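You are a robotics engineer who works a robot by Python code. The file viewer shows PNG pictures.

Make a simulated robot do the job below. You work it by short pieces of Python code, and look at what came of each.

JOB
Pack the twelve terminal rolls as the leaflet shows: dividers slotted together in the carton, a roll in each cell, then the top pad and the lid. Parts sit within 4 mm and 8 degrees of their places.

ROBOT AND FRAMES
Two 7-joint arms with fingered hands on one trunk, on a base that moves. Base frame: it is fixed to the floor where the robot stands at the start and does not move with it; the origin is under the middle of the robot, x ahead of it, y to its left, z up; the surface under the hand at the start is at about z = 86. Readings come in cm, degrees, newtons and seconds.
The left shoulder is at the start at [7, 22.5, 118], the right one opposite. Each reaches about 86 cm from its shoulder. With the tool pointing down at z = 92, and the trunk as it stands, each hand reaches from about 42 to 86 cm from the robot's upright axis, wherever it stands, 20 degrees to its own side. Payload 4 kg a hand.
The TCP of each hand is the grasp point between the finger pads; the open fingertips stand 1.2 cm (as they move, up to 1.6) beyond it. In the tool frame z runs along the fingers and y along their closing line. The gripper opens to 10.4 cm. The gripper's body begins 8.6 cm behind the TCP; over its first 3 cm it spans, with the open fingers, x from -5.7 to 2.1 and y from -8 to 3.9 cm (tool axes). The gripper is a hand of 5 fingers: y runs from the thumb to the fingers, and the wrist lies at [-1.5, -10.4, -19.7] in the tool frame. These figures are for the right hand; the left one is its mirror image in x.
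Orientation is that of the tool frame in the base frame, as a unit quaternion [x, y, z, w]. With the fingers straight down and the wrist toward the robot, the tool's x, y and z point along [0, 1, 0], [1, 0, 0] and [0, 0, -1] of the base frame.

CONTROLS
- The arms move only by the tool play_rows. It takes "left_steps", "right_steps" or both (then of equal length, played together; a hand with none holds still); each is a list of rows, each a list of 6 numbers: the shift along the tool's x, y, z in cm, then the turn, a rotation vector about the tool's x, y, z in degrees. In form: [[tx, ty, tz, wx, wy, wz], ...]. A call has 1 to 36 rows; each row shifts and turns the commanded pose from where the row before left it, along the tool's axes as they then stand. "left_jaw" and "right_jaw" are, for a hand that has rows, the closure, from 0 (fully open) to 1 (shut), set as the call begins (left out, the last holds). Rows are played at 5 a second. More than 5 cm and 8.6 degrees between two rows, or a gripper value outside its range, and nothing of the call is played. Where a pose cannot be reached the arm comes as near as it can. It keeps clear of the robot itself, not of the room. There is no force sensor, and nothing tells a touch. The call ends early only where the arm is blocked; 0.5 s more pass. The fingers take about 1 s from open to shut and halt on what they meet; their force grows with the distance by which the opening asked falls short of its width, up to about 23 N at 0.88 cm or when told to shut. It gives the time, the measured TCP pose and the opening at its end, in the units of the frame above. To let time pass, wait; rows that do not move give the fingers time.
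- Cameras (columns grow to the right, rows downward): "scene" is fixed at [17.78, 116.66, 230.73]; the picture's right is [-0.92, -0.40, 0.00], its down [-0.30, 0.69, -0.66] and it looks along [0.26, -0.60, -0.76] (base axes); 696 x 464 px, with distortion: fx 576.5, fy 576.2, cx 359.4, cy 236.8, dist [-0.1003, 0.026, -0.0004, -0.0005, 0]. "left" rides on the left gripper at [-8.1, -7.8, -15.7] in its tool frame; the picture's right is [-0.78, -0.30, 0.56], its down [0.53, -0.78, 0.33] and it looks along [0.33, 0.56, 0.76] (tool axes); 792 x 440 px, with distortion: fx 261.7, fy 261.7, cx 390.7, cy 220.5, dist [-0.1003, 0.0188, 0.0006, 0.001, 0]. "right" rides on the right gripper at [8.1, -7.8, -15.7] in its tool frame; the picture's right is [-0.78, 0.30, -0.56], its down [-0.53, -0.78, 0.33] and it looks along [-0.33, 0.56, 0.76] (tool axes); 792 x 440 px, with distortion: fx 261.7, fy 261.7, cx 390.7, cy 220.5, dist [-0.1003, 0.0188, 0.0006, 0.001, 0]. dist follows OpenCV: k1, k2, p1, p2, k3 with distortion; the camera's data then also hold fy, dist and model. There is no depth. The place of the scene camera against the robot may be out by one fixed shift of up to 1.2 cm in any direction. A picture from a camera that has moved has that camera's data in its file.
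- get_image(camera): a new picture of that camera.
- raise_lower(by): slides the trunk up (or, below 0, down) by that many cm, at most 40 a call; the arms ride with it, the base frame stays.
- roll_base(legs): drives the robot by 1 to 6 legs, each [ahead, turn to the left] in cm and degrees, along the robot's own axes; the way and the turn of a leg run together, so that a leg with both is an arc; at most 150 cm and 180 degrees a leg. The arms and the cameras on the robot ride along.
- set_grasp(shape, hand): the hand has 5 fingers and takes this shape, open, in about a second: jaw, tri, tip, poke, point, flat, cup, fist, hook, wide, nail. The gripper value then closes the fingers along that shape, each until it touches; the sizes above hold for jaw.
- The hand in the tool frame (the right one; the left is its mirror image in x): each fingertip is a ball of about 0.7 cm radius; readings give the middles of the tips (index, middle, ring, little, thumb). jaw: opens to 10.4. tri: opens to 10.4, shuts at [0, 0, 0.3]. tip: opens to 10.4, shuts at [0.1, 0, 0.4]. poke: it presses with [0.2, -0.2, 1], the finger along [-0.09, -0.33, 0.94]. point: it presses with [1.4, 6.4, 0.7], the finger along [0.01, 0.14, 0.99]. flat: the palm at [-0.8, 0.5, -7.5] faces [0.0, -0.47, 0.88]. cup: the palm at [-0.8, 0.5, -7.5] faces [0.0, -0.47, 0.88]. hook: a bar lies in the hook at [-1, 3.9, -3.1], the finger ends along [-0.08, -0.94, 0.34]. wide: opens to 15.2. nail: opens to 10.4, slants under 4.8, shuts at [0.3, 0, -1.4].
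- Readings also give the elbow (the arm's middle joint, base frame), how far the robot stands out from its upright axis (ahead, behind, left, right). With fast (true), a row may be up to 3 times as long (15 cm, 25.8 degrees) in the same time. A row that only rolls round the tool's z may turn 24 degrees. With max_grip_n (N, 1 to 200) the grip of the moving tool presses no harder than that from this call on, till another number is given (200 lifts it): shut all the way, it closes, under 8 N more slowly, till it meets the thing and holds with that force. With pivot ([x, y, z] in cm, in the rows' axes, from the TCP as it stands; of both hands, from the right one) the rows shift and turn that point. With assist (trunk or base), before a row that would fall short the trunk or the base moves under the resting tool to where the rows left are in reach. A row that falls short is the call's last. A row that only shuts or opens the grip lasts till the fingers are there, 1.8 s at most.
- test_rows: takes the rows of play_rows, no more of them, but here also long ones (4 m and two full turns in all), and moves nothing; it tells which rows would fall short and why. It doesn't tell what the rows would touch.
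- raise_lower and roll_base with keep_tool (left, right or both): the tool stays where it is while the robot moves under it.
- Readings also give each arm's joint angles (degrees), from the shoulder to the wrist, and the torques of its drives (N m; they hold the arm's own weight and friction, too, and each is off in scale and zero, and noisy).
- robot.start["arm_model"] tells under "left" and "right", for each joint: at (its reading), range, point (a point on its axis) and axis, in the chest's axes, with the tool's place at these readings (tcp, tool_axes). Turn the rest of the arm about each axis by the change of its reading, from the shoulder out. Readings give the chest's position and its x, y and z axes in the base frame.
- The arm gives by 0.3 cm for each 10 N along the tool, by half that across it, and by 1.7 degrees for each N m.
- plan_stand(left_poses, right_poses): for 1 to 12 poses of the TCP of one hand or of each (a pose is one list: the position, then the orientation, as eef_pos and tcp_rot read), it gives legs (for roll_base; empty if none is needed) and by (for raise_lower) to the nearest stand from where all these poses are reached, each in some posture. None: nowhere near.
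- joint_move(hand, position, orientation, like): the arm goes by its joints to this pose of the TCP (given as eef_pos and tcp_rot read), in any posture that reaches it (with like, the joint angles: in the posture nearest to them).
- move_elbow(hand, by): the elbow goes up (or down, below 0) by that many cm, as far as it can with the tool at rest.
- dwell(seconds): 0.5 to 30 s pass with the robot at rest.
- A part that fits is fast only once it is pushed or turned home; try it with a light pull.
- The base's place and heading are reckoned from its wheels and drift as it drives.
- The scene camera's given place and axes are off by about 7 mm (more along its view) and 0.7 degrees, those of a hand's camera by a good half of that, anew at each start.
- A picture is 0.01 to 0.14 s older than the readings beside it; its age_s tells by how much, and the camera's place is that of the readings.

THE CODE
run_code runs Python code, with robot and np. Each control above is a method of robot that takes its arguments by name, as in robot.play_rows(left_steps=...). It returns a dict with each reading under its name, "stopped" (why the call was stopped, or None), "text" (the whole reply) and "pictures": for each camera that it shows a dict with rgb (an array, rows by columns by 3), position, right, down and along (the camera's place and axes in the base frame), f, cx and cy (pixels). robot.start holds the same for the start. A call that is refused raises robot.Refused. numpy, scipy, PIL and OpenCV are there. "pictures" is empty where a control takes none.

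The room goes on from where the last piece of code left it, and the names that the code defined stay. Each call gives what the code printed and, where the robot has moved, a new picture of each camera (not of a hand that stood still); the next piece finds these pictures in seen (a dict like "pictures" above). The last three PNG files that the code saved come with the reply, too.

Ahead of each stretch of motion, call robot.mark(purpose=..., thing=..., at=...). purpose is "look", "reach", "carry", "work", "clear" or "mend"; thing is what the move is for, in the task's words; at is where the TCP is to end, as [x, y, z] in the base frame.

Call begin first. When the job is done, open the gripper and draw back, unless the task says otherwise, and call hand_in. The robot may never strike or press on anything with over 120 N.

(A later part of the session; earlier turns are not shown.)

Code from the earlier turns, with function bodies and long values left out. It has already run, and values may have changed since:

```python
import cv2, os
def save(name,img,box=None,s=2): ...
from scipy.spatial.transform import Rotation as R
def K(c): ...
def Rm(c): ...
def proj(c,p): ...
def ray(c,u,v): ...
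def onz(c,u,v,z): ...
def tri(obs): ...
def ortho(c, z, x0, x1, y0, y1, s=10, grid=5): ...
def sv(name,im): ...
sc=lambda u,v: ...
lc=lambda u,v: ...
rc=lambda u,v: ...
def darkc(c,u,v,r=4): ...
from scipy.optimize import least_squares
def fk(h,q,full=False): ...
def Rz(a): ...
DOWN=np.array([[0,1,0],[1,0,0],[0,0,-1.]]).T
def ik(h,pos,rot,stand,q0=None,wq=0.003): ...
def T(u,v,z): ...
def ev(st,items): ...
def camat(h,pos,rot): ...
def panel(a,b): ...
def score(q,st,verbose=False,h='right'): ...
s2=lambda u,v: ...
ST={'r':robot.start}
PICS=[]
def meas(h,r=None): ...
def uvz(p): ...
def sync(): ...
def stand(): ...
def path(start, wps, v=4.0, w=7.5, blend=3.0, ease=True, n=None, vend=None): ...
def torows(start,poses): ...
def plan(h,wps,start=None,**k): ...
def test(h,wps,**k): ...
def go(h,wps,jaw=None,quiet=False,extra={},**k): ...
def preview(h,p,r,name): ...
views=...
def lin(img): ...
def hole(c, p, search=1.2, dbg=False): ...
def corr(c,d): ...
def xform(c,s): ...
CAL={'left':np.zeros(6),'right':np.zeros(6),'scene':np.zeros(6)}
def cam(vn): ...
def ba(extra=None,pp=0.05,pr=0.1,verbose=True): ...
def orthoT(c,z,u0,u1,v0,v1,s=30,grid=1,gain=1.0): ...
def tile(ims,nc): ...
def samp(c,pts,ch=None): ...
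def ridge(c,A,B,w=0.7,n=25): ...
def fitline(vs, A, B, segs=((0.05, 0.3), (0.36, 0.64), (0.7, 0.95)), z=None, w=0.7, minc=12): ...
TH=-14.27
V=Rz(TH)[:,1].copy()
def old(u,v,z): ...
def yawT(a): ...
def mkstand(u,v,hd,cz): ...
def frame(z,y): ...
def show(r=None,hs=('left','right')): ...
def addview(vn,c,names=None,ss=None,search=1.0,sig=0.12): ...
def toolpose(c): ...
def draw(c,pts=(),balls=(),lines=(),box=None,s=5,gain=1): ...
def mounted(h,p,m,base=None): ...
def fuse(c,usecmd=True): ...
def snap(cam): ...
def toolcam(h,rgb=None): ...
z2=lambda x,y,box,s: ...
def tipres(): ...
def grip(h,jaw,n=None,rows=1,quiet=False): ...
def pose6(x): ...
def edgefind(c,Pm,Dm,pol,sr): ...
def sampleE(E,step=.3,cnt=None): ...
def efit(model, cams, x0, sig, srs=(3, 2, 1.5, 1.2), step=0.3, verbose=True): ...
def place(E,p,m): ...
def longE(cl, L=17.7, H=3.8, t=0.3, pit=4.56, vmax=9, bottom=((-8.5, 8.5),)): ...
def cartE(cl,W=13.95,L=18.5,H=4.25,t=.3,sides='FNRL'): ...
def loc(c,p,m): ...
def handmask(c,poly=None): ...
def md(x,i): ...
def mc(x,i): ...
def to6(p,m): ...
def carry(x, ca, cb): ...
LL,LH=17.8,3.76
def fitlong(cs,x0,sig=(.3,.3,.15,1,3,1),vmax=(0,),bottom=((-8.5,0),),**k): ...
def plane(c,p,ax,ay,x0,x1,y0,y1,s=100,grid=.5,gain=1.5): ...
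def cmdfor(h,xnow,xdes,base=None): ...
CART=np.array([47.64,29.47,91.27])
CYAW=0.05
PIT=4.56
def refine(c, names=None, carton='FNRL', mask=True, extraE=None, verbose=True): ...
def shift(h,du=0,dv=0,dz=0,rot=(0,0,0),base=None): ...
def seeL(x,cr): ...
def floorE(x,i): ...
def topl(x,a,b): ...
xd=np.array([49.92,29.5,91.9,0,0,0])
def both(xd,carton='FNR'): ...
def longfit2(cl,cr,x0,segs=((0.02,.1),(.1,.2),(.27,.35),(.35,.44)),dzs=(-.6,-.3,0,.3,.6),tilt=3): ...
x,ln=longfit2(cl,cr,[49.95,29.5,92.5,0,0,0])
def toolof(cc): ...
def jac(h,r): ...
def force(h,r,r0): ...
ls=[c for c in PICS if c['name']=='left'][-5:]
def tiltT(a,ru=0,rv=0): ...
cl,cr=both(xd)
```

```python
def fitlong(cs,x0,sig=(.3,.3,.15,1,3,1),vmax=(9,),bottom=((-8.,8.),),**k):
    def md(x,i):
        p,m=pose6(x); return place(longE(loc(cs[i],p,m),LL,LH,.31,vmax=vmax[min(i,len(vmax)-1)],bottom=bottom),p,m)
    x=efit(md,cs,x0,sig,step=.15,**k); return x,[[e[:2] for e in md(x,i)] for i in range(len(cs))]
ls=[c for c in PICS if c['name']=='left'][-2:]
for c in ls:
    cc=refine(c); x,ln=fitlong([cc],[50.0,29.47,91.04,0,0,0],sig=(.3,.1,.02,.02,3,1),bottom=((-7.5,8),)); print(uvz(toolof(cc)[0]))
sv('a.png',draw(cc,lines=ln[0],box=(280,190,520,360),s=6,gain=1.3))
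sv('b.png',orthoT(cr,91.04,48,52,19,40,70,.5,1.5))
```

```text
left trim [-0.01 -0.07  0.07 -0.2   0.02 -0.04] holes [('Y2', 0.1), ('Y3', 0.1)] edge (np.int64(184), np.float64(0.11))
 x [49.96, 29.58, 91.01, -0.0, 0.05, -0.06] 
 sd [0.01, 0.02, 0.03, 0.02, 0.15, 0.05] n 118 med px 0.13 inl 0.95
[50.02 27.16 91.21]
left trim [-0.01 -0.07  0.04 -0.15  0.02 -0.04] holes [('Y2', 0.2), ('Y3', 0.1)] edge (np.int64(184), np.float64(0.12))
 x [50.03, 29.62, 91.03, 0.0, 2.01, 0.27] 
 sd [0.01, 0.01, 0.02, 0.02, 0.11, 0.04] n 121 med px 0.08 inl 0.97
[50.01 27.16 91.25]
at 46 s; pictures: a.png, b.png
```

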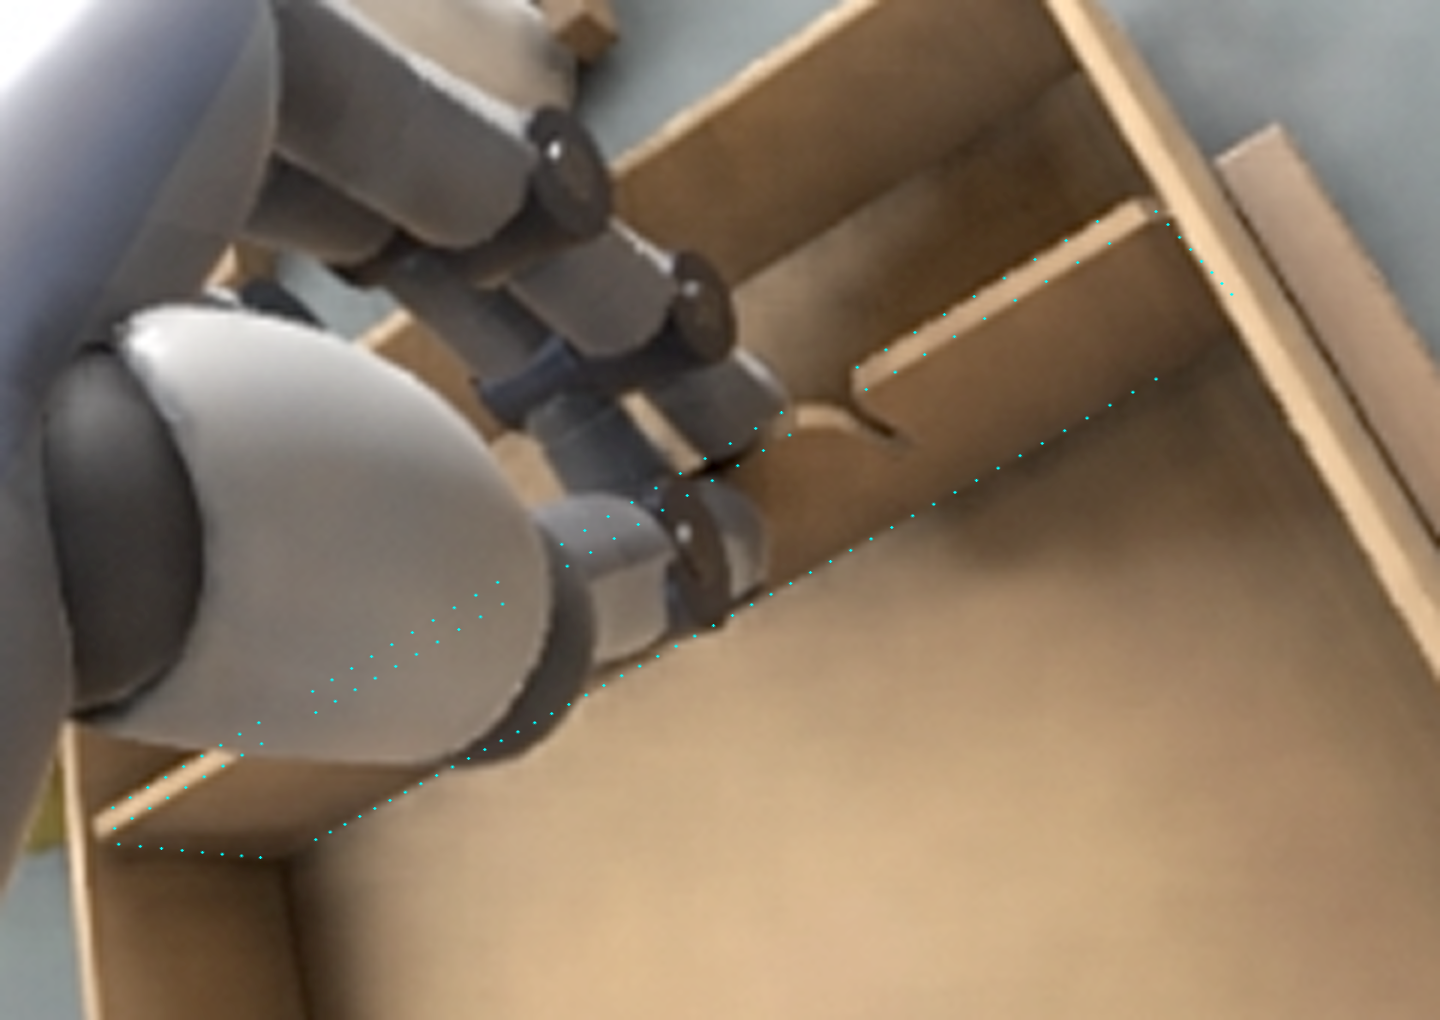

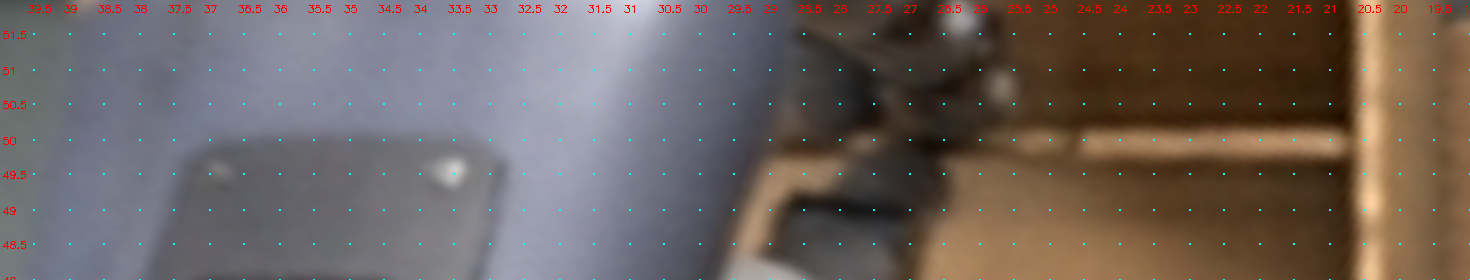

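```python
for v in ('L6','L7','L9'): print(v,uvz(toolof(cam(v))[0])-uvz(views[v][0]['cmd'][0]))
g=T(42.2,56.45,90.15)
robot.mark(purpose='clear',thing='first long divider',at=T(49.9,27.2,95).tolist())
grip('left',0.84,7,rows=2,quiet=True)
robot.mark(purpose='reach',thing='second long divider',at=g.tolist())
go('left',[(T(49.95,27.2,96),tiltT(0,0,-1),2.5),(g+[0,0,6.5],yawT(0)),(g+[0,0,2.5],yawT(0),2.5)],blend=3.5)
cl=refine(snap('left'),carton='L'); cr=refine(snap('right'))
x,ln=fitlong([cl],[42.17,56.47,90.7,0,0,0],sig=(.3,.3,.02,.05,.1,1),bottom=((-8.5,-5.3),),vmax=(0,)); print('tool',uvz(toolof(cl)[0]))
sv('a.png',draw(cl,lines=ln[0],box=(320,150,600,360),s=5,gain=1.3)); sv('b.png',orthoT(cr,91.04,39,56,19,40,50,1,1.5))
```

```text
L6 [0.02 0.04 0.09]
L7 [-0.07  0.1  -0.03]
L9 [ 0.09  0.04 -0.04]
t 50.0 stopped None base [9.15, 16.99, -15.0] chest [9.2, 17.12, 132.89]
  left uvz [42.21 56.52 92.41] err [ 0.01  0.07 -0.24] [-0.28 -0.36 -0.11] w 1.57 q [ 19.  90. -66. 125.  10. -35.  83.] elb [ 14.  74. 131.]
   tips [[-0.79, 1.43, 0.39], [0.89, 1.58, 0.41], [2.5, -0.72, -5.49], [3.59, -0.87, -6.18], [0.03, -1.62, 0.32]]
left trim [-0.    0.01 -0.07 -0.11  0.04 -0.1 ] holes [('P1', 0.0), ('W1', 0.1), ('Y1', 0.2)] edge (np.int64(64), np.float64(0.08))
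right trim [ 0.01 -0.05  0.09  0.06  0.06  0.05] holes [('W1', 0.2), ('Y1', 0.3), ('W2', 0.2), ('Y2', 0.1), ('Y3', 0.1), ('W3', 0.1), ('P3', 0.1)] edge (np.int64(300), np.float64(0.12))
 x [42.17, 56.45, 90.7, -0.01, 0.07, 0.02] 
 sd [0.01, 0.01, 0.02, 0.05, 0.1, 0.1] n 105 med px 0.09 inl 1.00
tool [42.08 56.46 92.52]
at 50 s; pictures: scene, left, a.png, b.png
```

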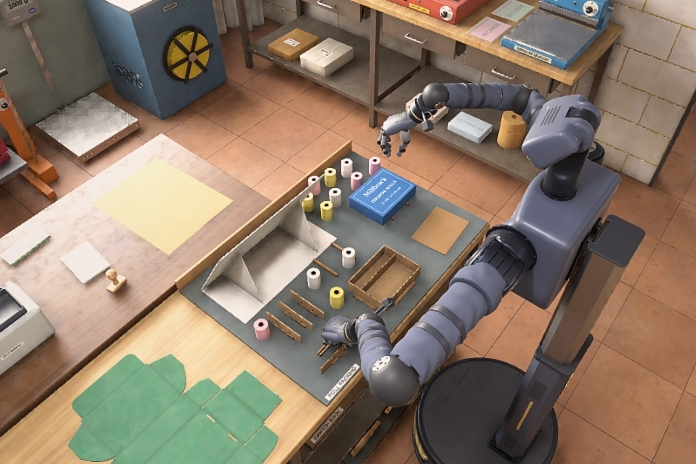

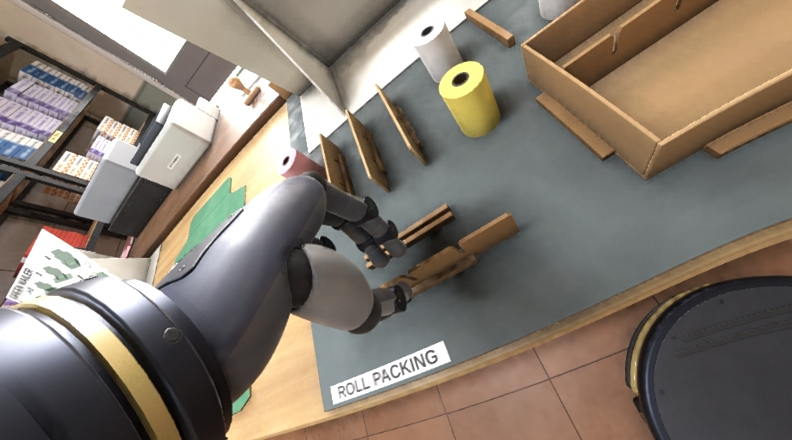

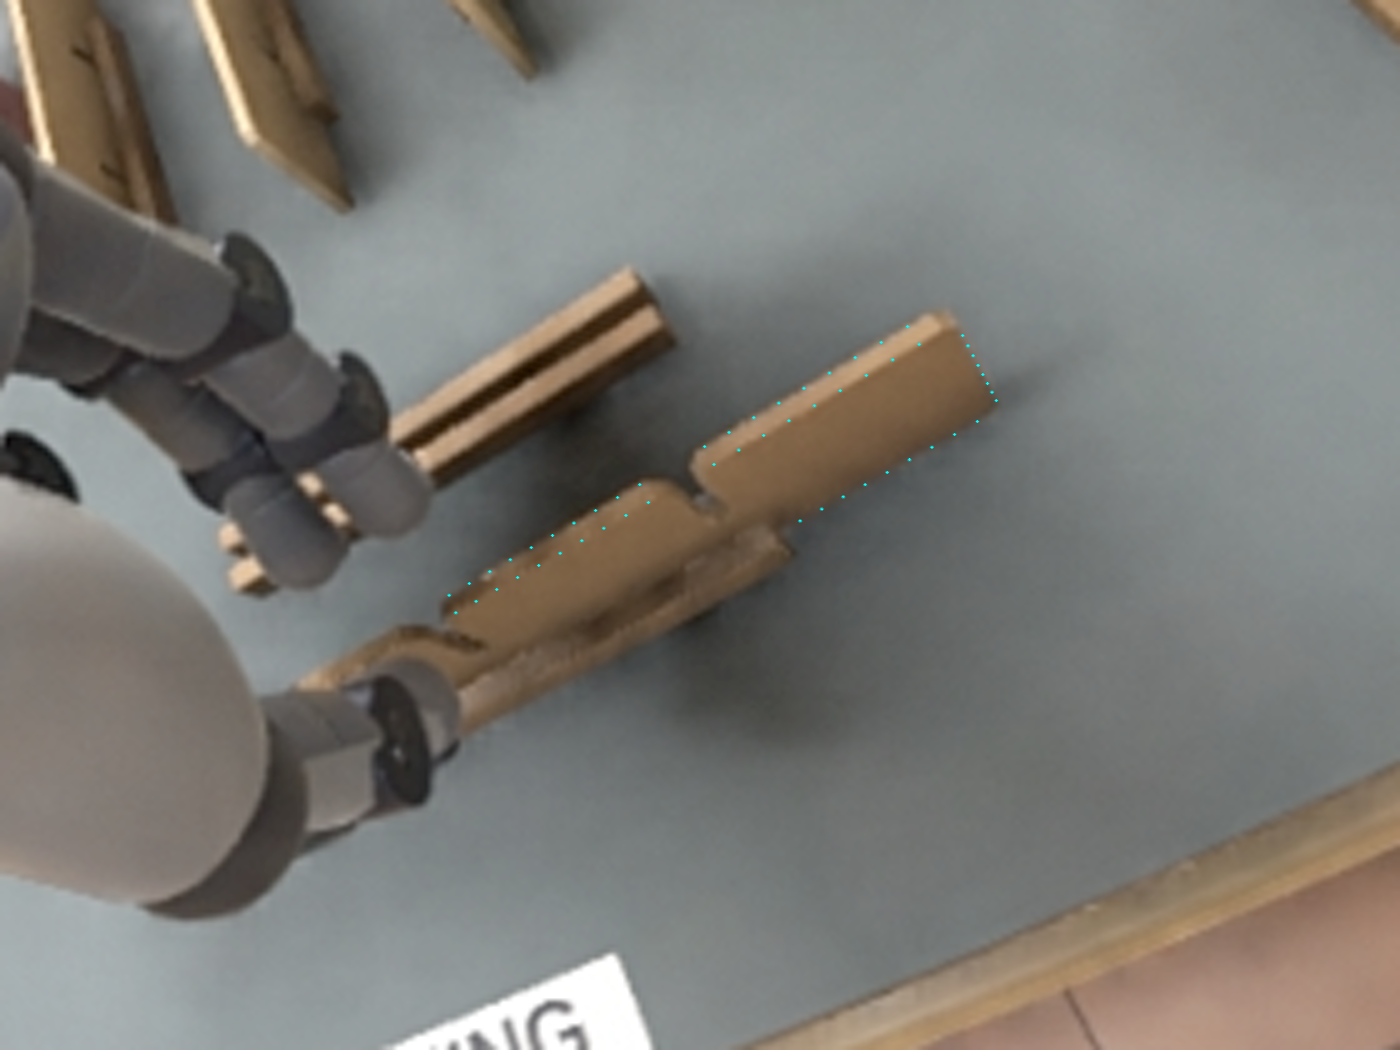

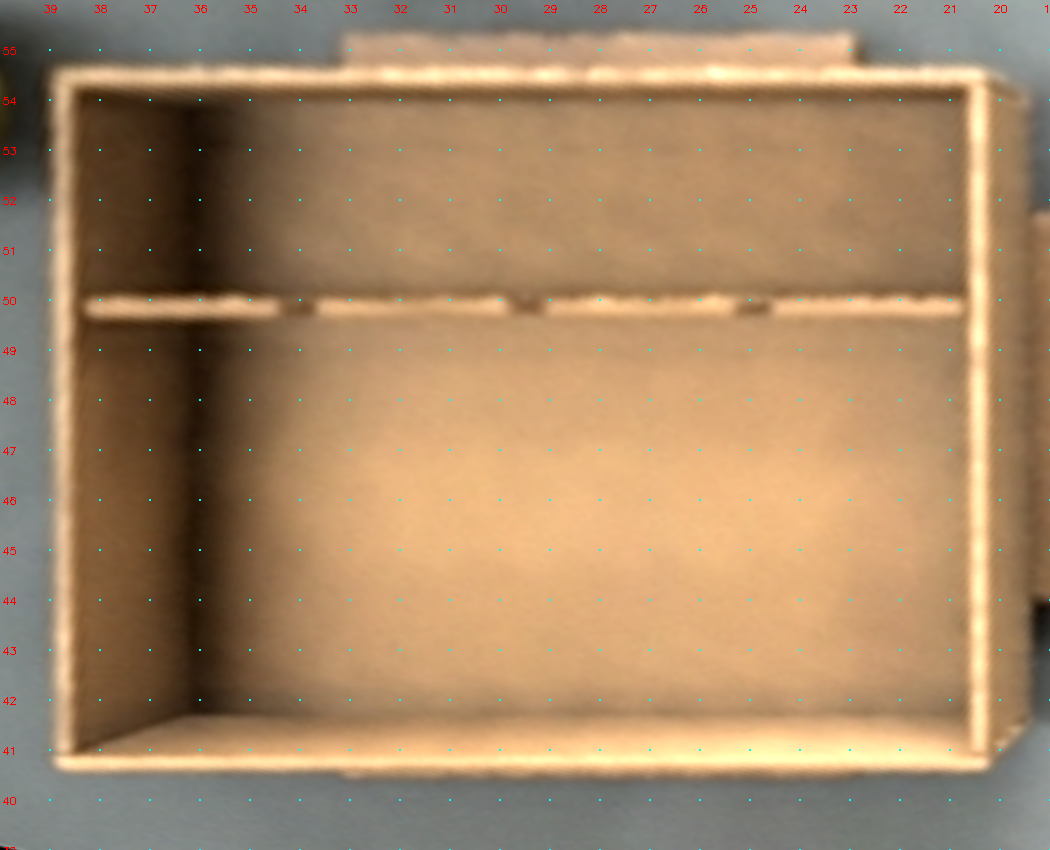

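```python
g=T(42.26,56.45,90.2)
go('left',[(g,yawT(0))],v=1.2,quiet=True)
grip('left',1,12)
cl=refine(snap('left'),carton='L',verbose=False)
xg,ln=fitlong([cl],[42.17,56.45,90.7,0,0,0],sig=(.3,.3,.02,.05,2,1),bottom=((-8.5,-5.3),),vmax=(0,)); cg=cl; print('tool',uvz(toolof(cl)[0]))
h1=T(CART[0]-PIT/2+.03,CART[1]+.03,95.0)
robot.mark(purpose='carry',thing='second long divider',at=(h1-[0,0,4.6]).tolist())
go('left',[(g+[0,0,2.0],yawT(0),1.2),(g+[0,0,6.5],yawT(0),2.5),(h1+[0,0,1.5]+3*V,yawT(0)),(h1,yawT(0),1.5)],blend=3)
cl,cr=both(0); xp=carry(xg,cg,cl); print('pred',xp,'tool',uvz(toolof(cl)[0]))
x,ln=fitlong([cl],xp,sig=(.3,.3,.05,1,3,.5),vmax=(0,),bottom=((-8.5,0),))
sv('a.png',draw(cl,lines=ln[0],box=(360,160,580,320),s=6,gain=1.3)); sv('b.png',orthoT(cr,x[2],42,49,18,40,65,.5,1.5))
```

```text
t 52.3 stopped None base [9.15, 16.99, -15.0] chest [9.21, 17.1, 132.89]
  left uvz [42.41 56.62 90.12] err [ 0.15  0.17 -0.08] [-0.12 -0.34  0.14] w 0.0 q [ 18.  87. -67. 122.   6. -35.  85.] elb [ 15.  74. 130.]
   tips [[-0.75, 0.13, 0.43], [0.82, 0.37, 0.32], [2.42, -0.68, -5.71], [3.64, -0.79, -6.44], [-0.02, -0.83, 0.35]]
 x [42.32, 56.46, 90.7, 0.0, 1.57, -0.09] 
 sd [0.03, 0.01, 0.02, 0.05, 0.17, 0.27] n 58 med px 0.08 inl 0.97
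tool [42.26 56.54 90.16]
t 55.3 stopped None base [9.15, 16.99, -15.0] chest [9.3, 17.18, 132.94]
  left uvz [45.46 29.56 94.82] err [ 0.07  0.06 -0.18] [-0.05 -0.25  0.14] w 0.0 q [ 32.  40. -70. 129.   8. -90.  75.] elb [ 27.  61. 111.]
   tips [[-0.79, 0.02, 0.23], [0.76, 0.19, 0.33], [2.53, -0.43, -6.47], [3.72, -0.6, -6.98], [-0.11, -0.41, 0.24]]
pred [45.43 29.47 95.49  0.07  1.65 -0.02] tool [45.37 29.55 94.95]
 x [45.35, 29.6, 95.49, -2.84, 0.74, -1.38] 
 sd [0.03, 0.01, 0.05, 0.44, 0.38, 0.28] n 50 med px 0.06 inl 0.94
at 55 s; pictures: scene, left, a.png, b.png
```

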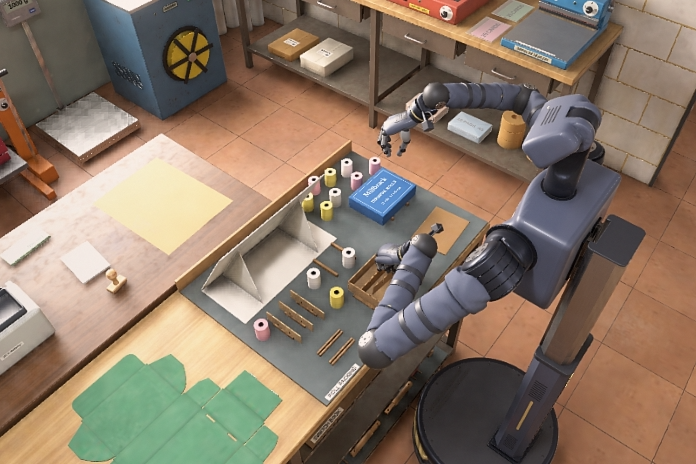

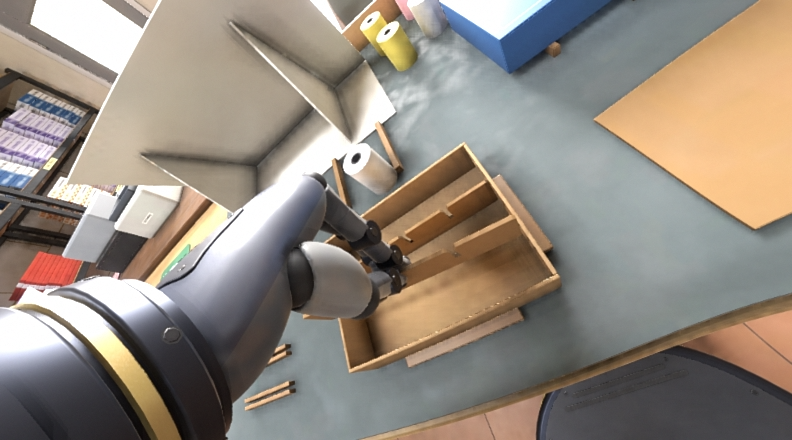

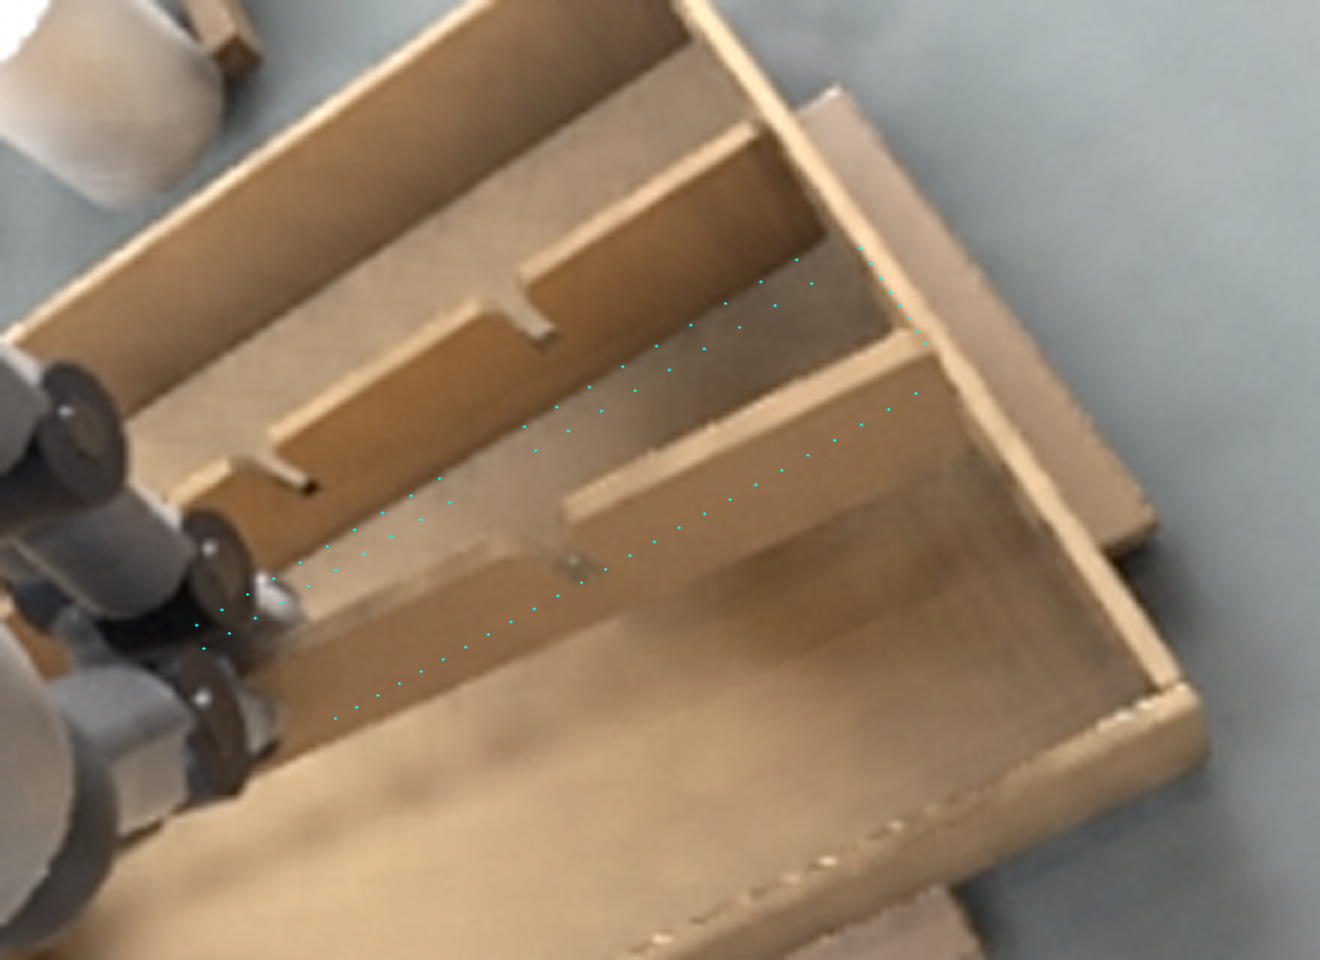

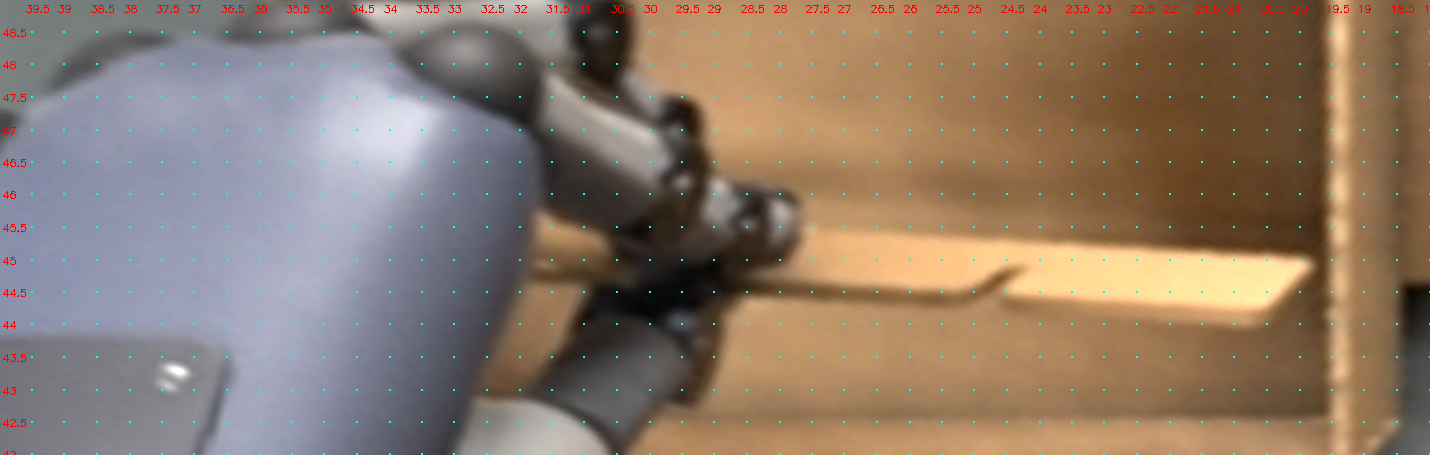

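```python
sv('a.png',draw(cl,box=(290,200,540,340),s=6,gain=1.5)); sv('b.png',draw(cr,box=(60,130,200,300),s=7,gain=1.5)); sv('c.png',draw(cg,box=(290,170,560,340),s=5.5,gain=1.5))
```

```text
at 55 s; pictures: a.png, b.png, c.png
```

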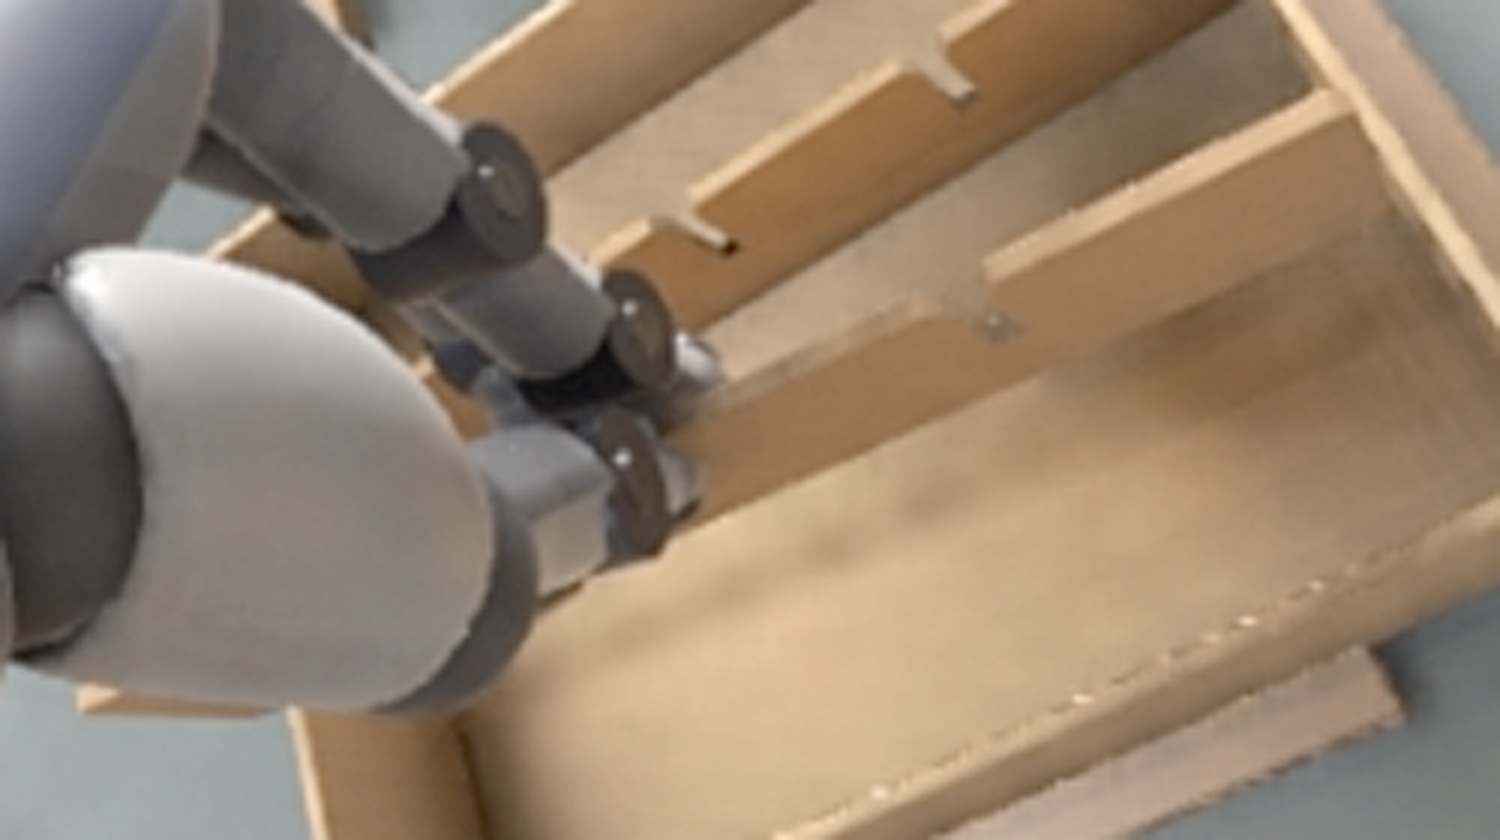

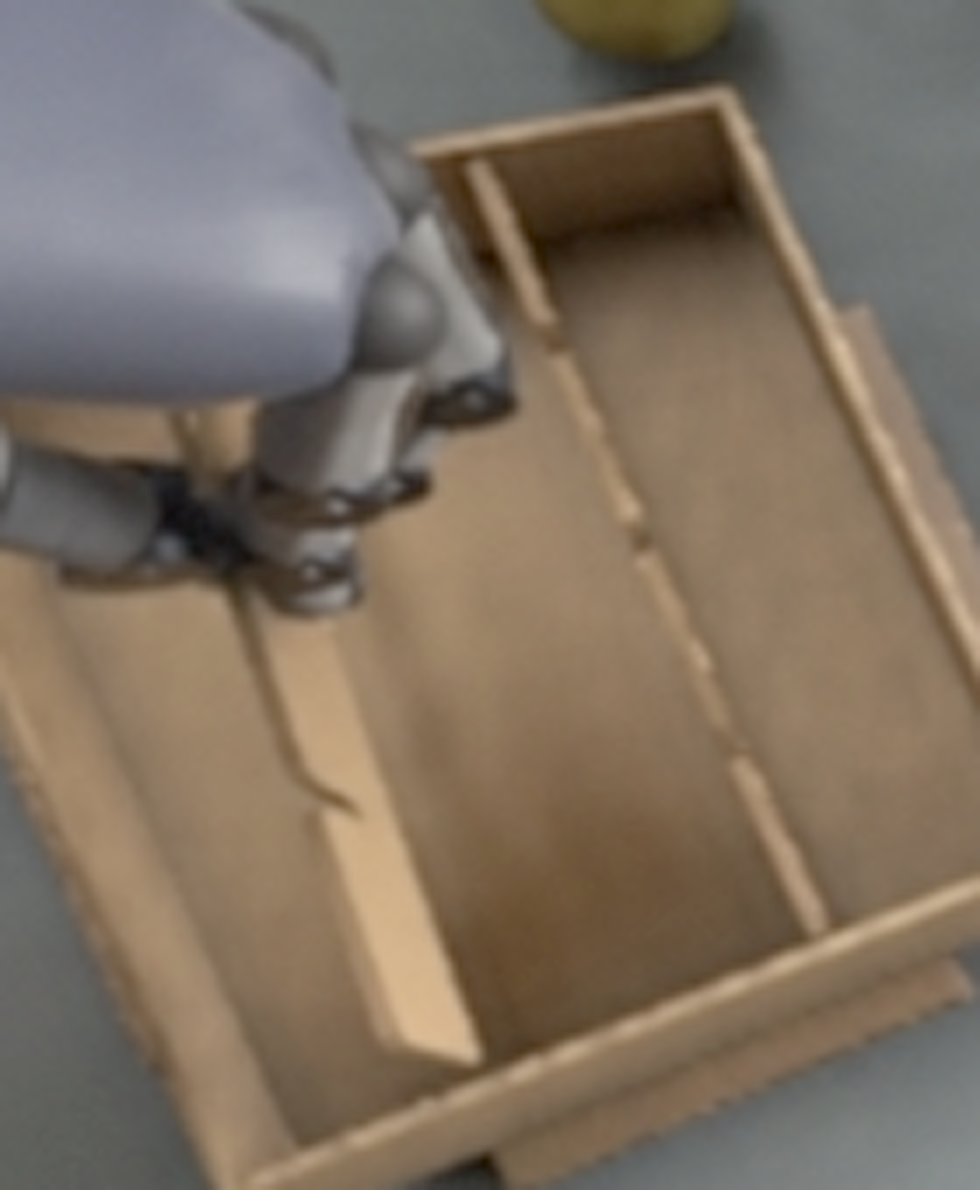

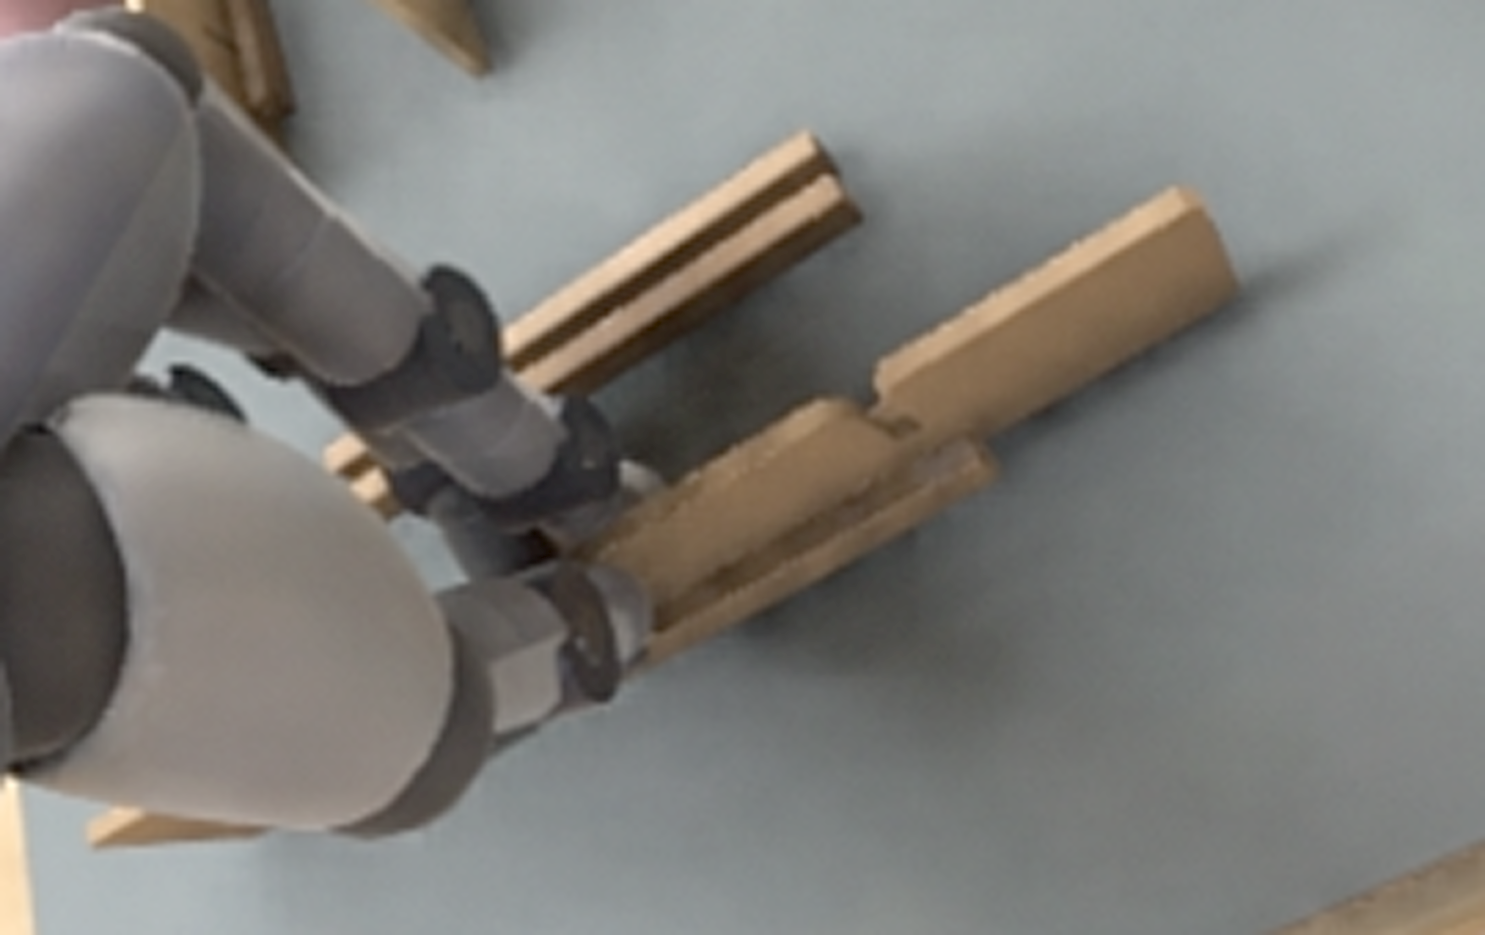

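```python
def clickfit(obs,x0,sig=(1,1,1,10,20,10)):
    x0=np.array(x0,float); sig=np.array(sig,float)
    def f(x):
        p,m=pose6(x); return np.concatenate([(proj(c,p+m@np.array(q,float))[0]-o)/.5 for c,q,o in obs]+[(x-x0)/sig])
    s=least_squares(f,x0); print(' click',s.x.round(2).tolist(),(s.fun[:-6]*.5).round(1)); return s.x
A_=lambda x,y:z2(x,y,(290,200),6); B_=lambda x,y:z2(x,y,(60,130),7)
x=clickfit([(cl,(0,-8.7,0),A_(1330,97)),(cl,(0,-4.98,0),A_(993,268)),(cl,(0,8.7,0),A_(88,697)),(cl,(-.15,-4.56,-1.95),A_(1005,333)),(cr,(0,-8.7,0),B_(388,1040)),(cr,(.15,-8.8,-3.7),B_(480,1062)),(cr,(0,-4.98,0),B_(320,815))],[44.6,29.5,95.4,0,-8,-3.5])
cr['mask']=np.ones((440,792),np.uint8); cr['mask'][220:300,80:150]=0
x,ln=fitlong([cl,cr],x,sig=(.3,.3,.3,2,3,2),vmax=(9,0),bottom=((-8.5,0),),srs=(2,1.5,1.2))
sv('a.png',draw(cl,lines=ln[0],box=(290,200,540,340),s=6,gain=1.3)); sv('b.png',draw(cr,lines=ln[1],box=(60,180,160,300),s=7,gain=1.3))
p,m=pose6(x); tp,tm=toolof(cl); print('tips in divider frame',(np.array(ST['r']['left_fingertips'])@tm.T+tp-p)@m)
```

```text
click [44.74, 29.45, 95.69, 1.06, -3.51, -3.98] [ 0.1  0.2 -0.6 -0.2 -0.3 -0.2  1.8 -0.1  0.3 -1.2  0.3 -0.5 -0.8 -0.1]
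 x [44.7, 29.45, 95.79, 2.17, -3.11, -3.78] 
 sd [0.01, 0.01, 0.02, 0.19, 0.07, 0.06] n 212 med px 0.07 inl 0.95
tips in divider frame [[ 0.68 -0.68 -1.08]
 [ 0.73  0.87 -1.25]
 [ 0.34  2.87  5.5 ]
 [ 0.11  4.06  5.98]
 [ 0.2  -0.03 -1.1 ]]
at 55 s; pictures: a.png, b.png
```

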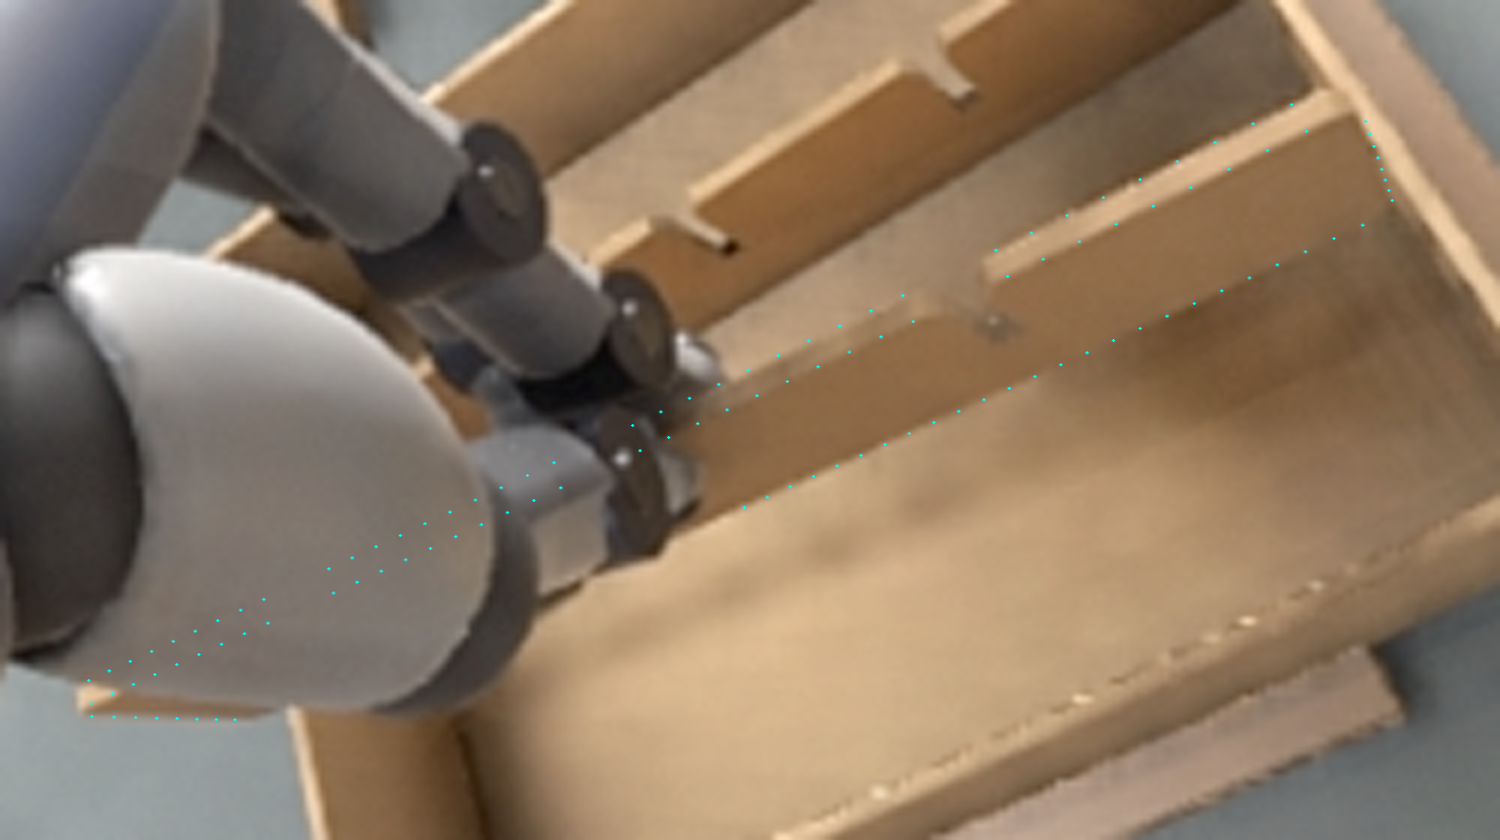

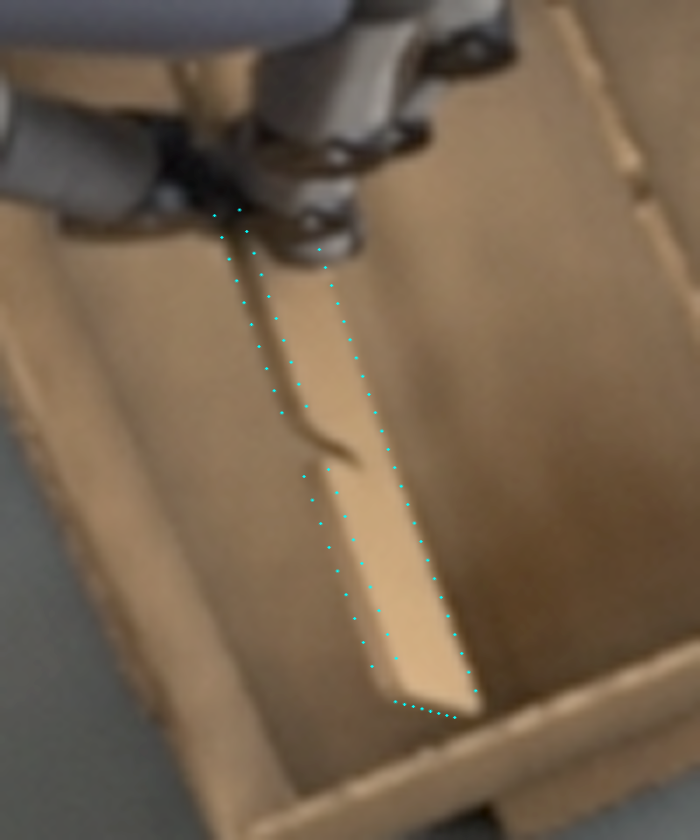

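```python
xn=np.array([44.71,29.45,95.77,1.8,-3.2,-3.82]); xd=np.array([45.35,29.48,95.3,0,0,CYAW])
go('left',[cmdfor('left',xn,xd)],v=.5,w=2)
def rmask(cr,x,E=None):
    p,m=pose6(x); mk=np.ones((440,792),np.uint8)
    q=proj(cr,[p+m@np.array(a) for a in [(i,j,k) for i in (-1,1) for j in (-9.5,-2.2) for k in (.3,-4)]]); cv2.fillConvexPoly(mk,cv2.convexHull(q.astype(np.int32)),0); cr['mask']=mk
cl,cr=both(0); rmask(cr,xd)
x,ln=fitlong([cl,cr],xd,sig=(.3,.3,.3,2,3,2),vmax=(9,0),bottom=((-8.5,0),),srs=(2,1.5,1.2))
x1,_=fitlong([cl],xd,sig=(.3,.3,.05,2,3,2),vmax=(9,0),bottom=((-8.5,0),),srs=(2,1.5,1.2))
print(uvz(toolof(cl)[0]))
sv('a.png',draw(cl,lines=ln[0],box=(290,200,540,340),s=6,gain=1.3)); sv('b.png',draw(cr,lines=ln[1],box=(60,180,160,300),s=7,gain=1.3))
```

```text
t 56.4 stopped None base [9.15, 16.99, -15.0] chest [9.31, 17.19, 132.94]
  left uvz [46.17 29.71 94.31] err [ 0.19  0.16 -0.18] [ 0.19 -0.04  0.17] w 0.0 q [ 32.  39. -67. 126.  12. -91.  77.] elb [ 27.  60. 111.]
   tips [[-0.79, 0.02, 0.23], [0.76, 0.19, 0.33], [2.53, -0.43, -6.47], [3.72, -0.6, -6.98], [-0.11, -0.41, 0.24]]
 x [45.49, 29.49, 95.21, 0.74, 0.07, 0.02] 
 sd [0.01, 0.01, 0.02, 0.24, 0.07, 0.06] n 233 med px 0.07 inl 0.97
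 x [45.45, 29.59, 95.27, -2.59, -0.29, -1.03] 
 sd [0.02, 0.01, 0.06, 0.33, 0.11, 0.12] n 133 med px 0.10 inl 1.00
[46.08 29.63 94.37]
at 56 s; pictures: scene, left, a.png, b.png
```

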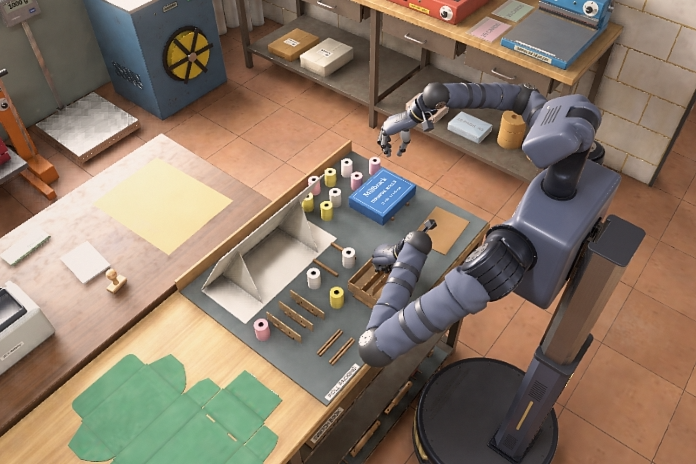

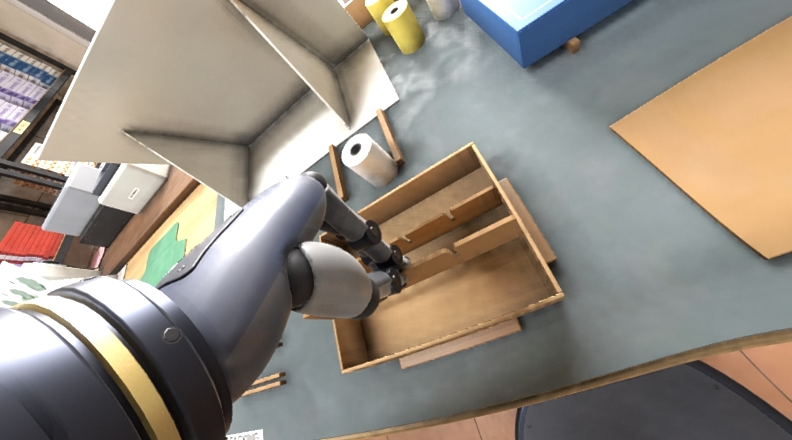

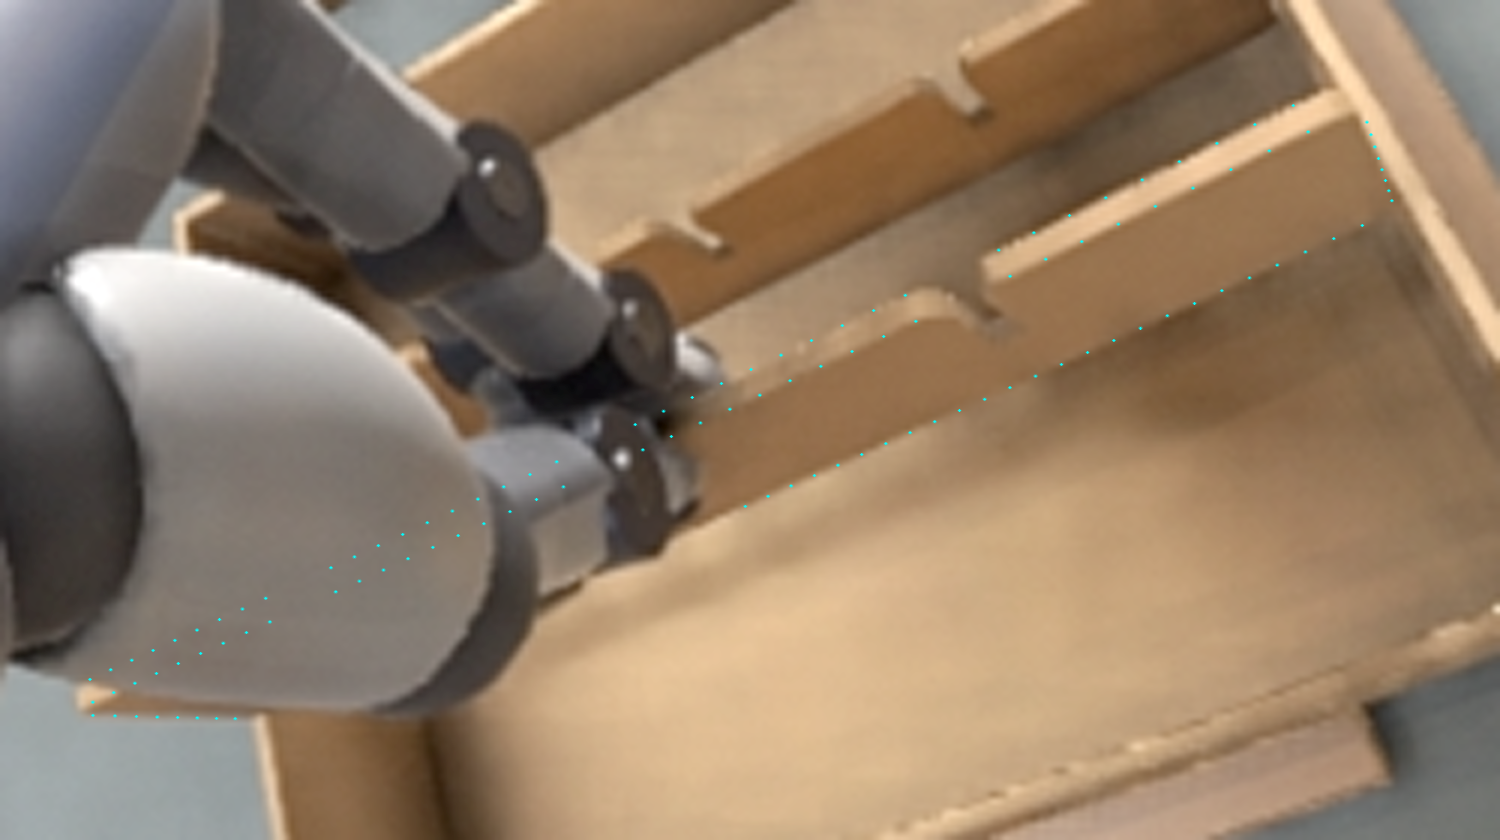

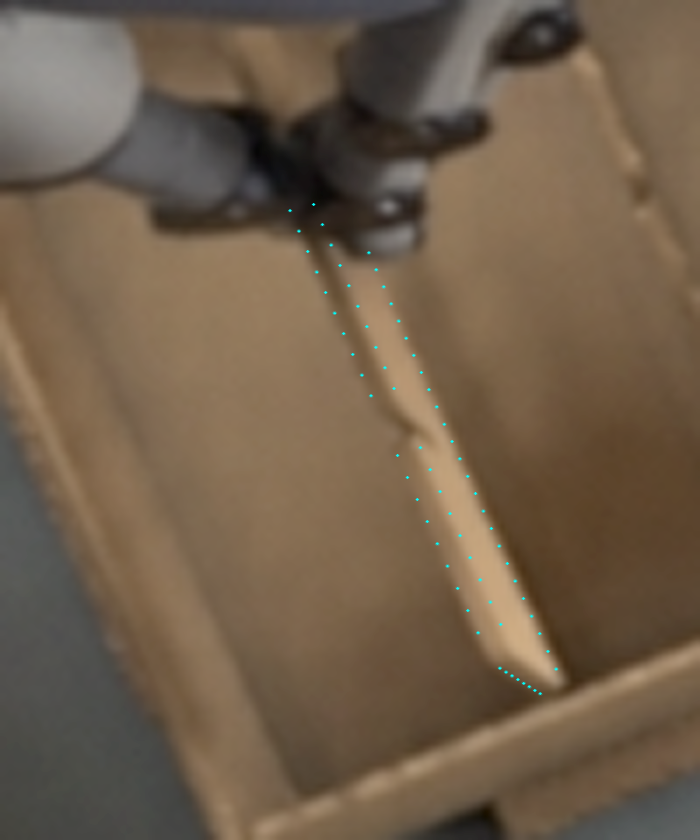

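```python
Sx=corr(snap('scene'),CAL['scene'])
def outline(x,L=None,H=None,side=-1):
    L=L or LL; H=H or LH; p,m=pose6(x); f=lambda a,b,s=side:p+m@[s*.15,a,b]
    return [(f(-L/2,0),f(L/2,0)),(f(-L/2,-H),f(L/2,-H)),(f(-L/2,0),f(-L/2,-H)),(f(L/2,0),f(L/2,-H)),(f(-L/2,0,-side),f(L/2,0,-side))]
sv('a.png',tile([draw(cl,lines=outline(a),box=b,s=12,gain=1.2) for a in (x,x1) for b in ((485,200,540,250),(295,290,350,340))],2))
sv('b.png',tile([draw(Sx,lines=outline(a),box=(350,255,395,300),s=14) for a in (x,x1)],2))
sv('c.png',tile([draw(cr,lines=outline(a,side=1),box=(85,180,155,290),s=9) for a in (x,x1)],2))
```

```text
at 56 s; pictures: a.png, b.png, c.png
```

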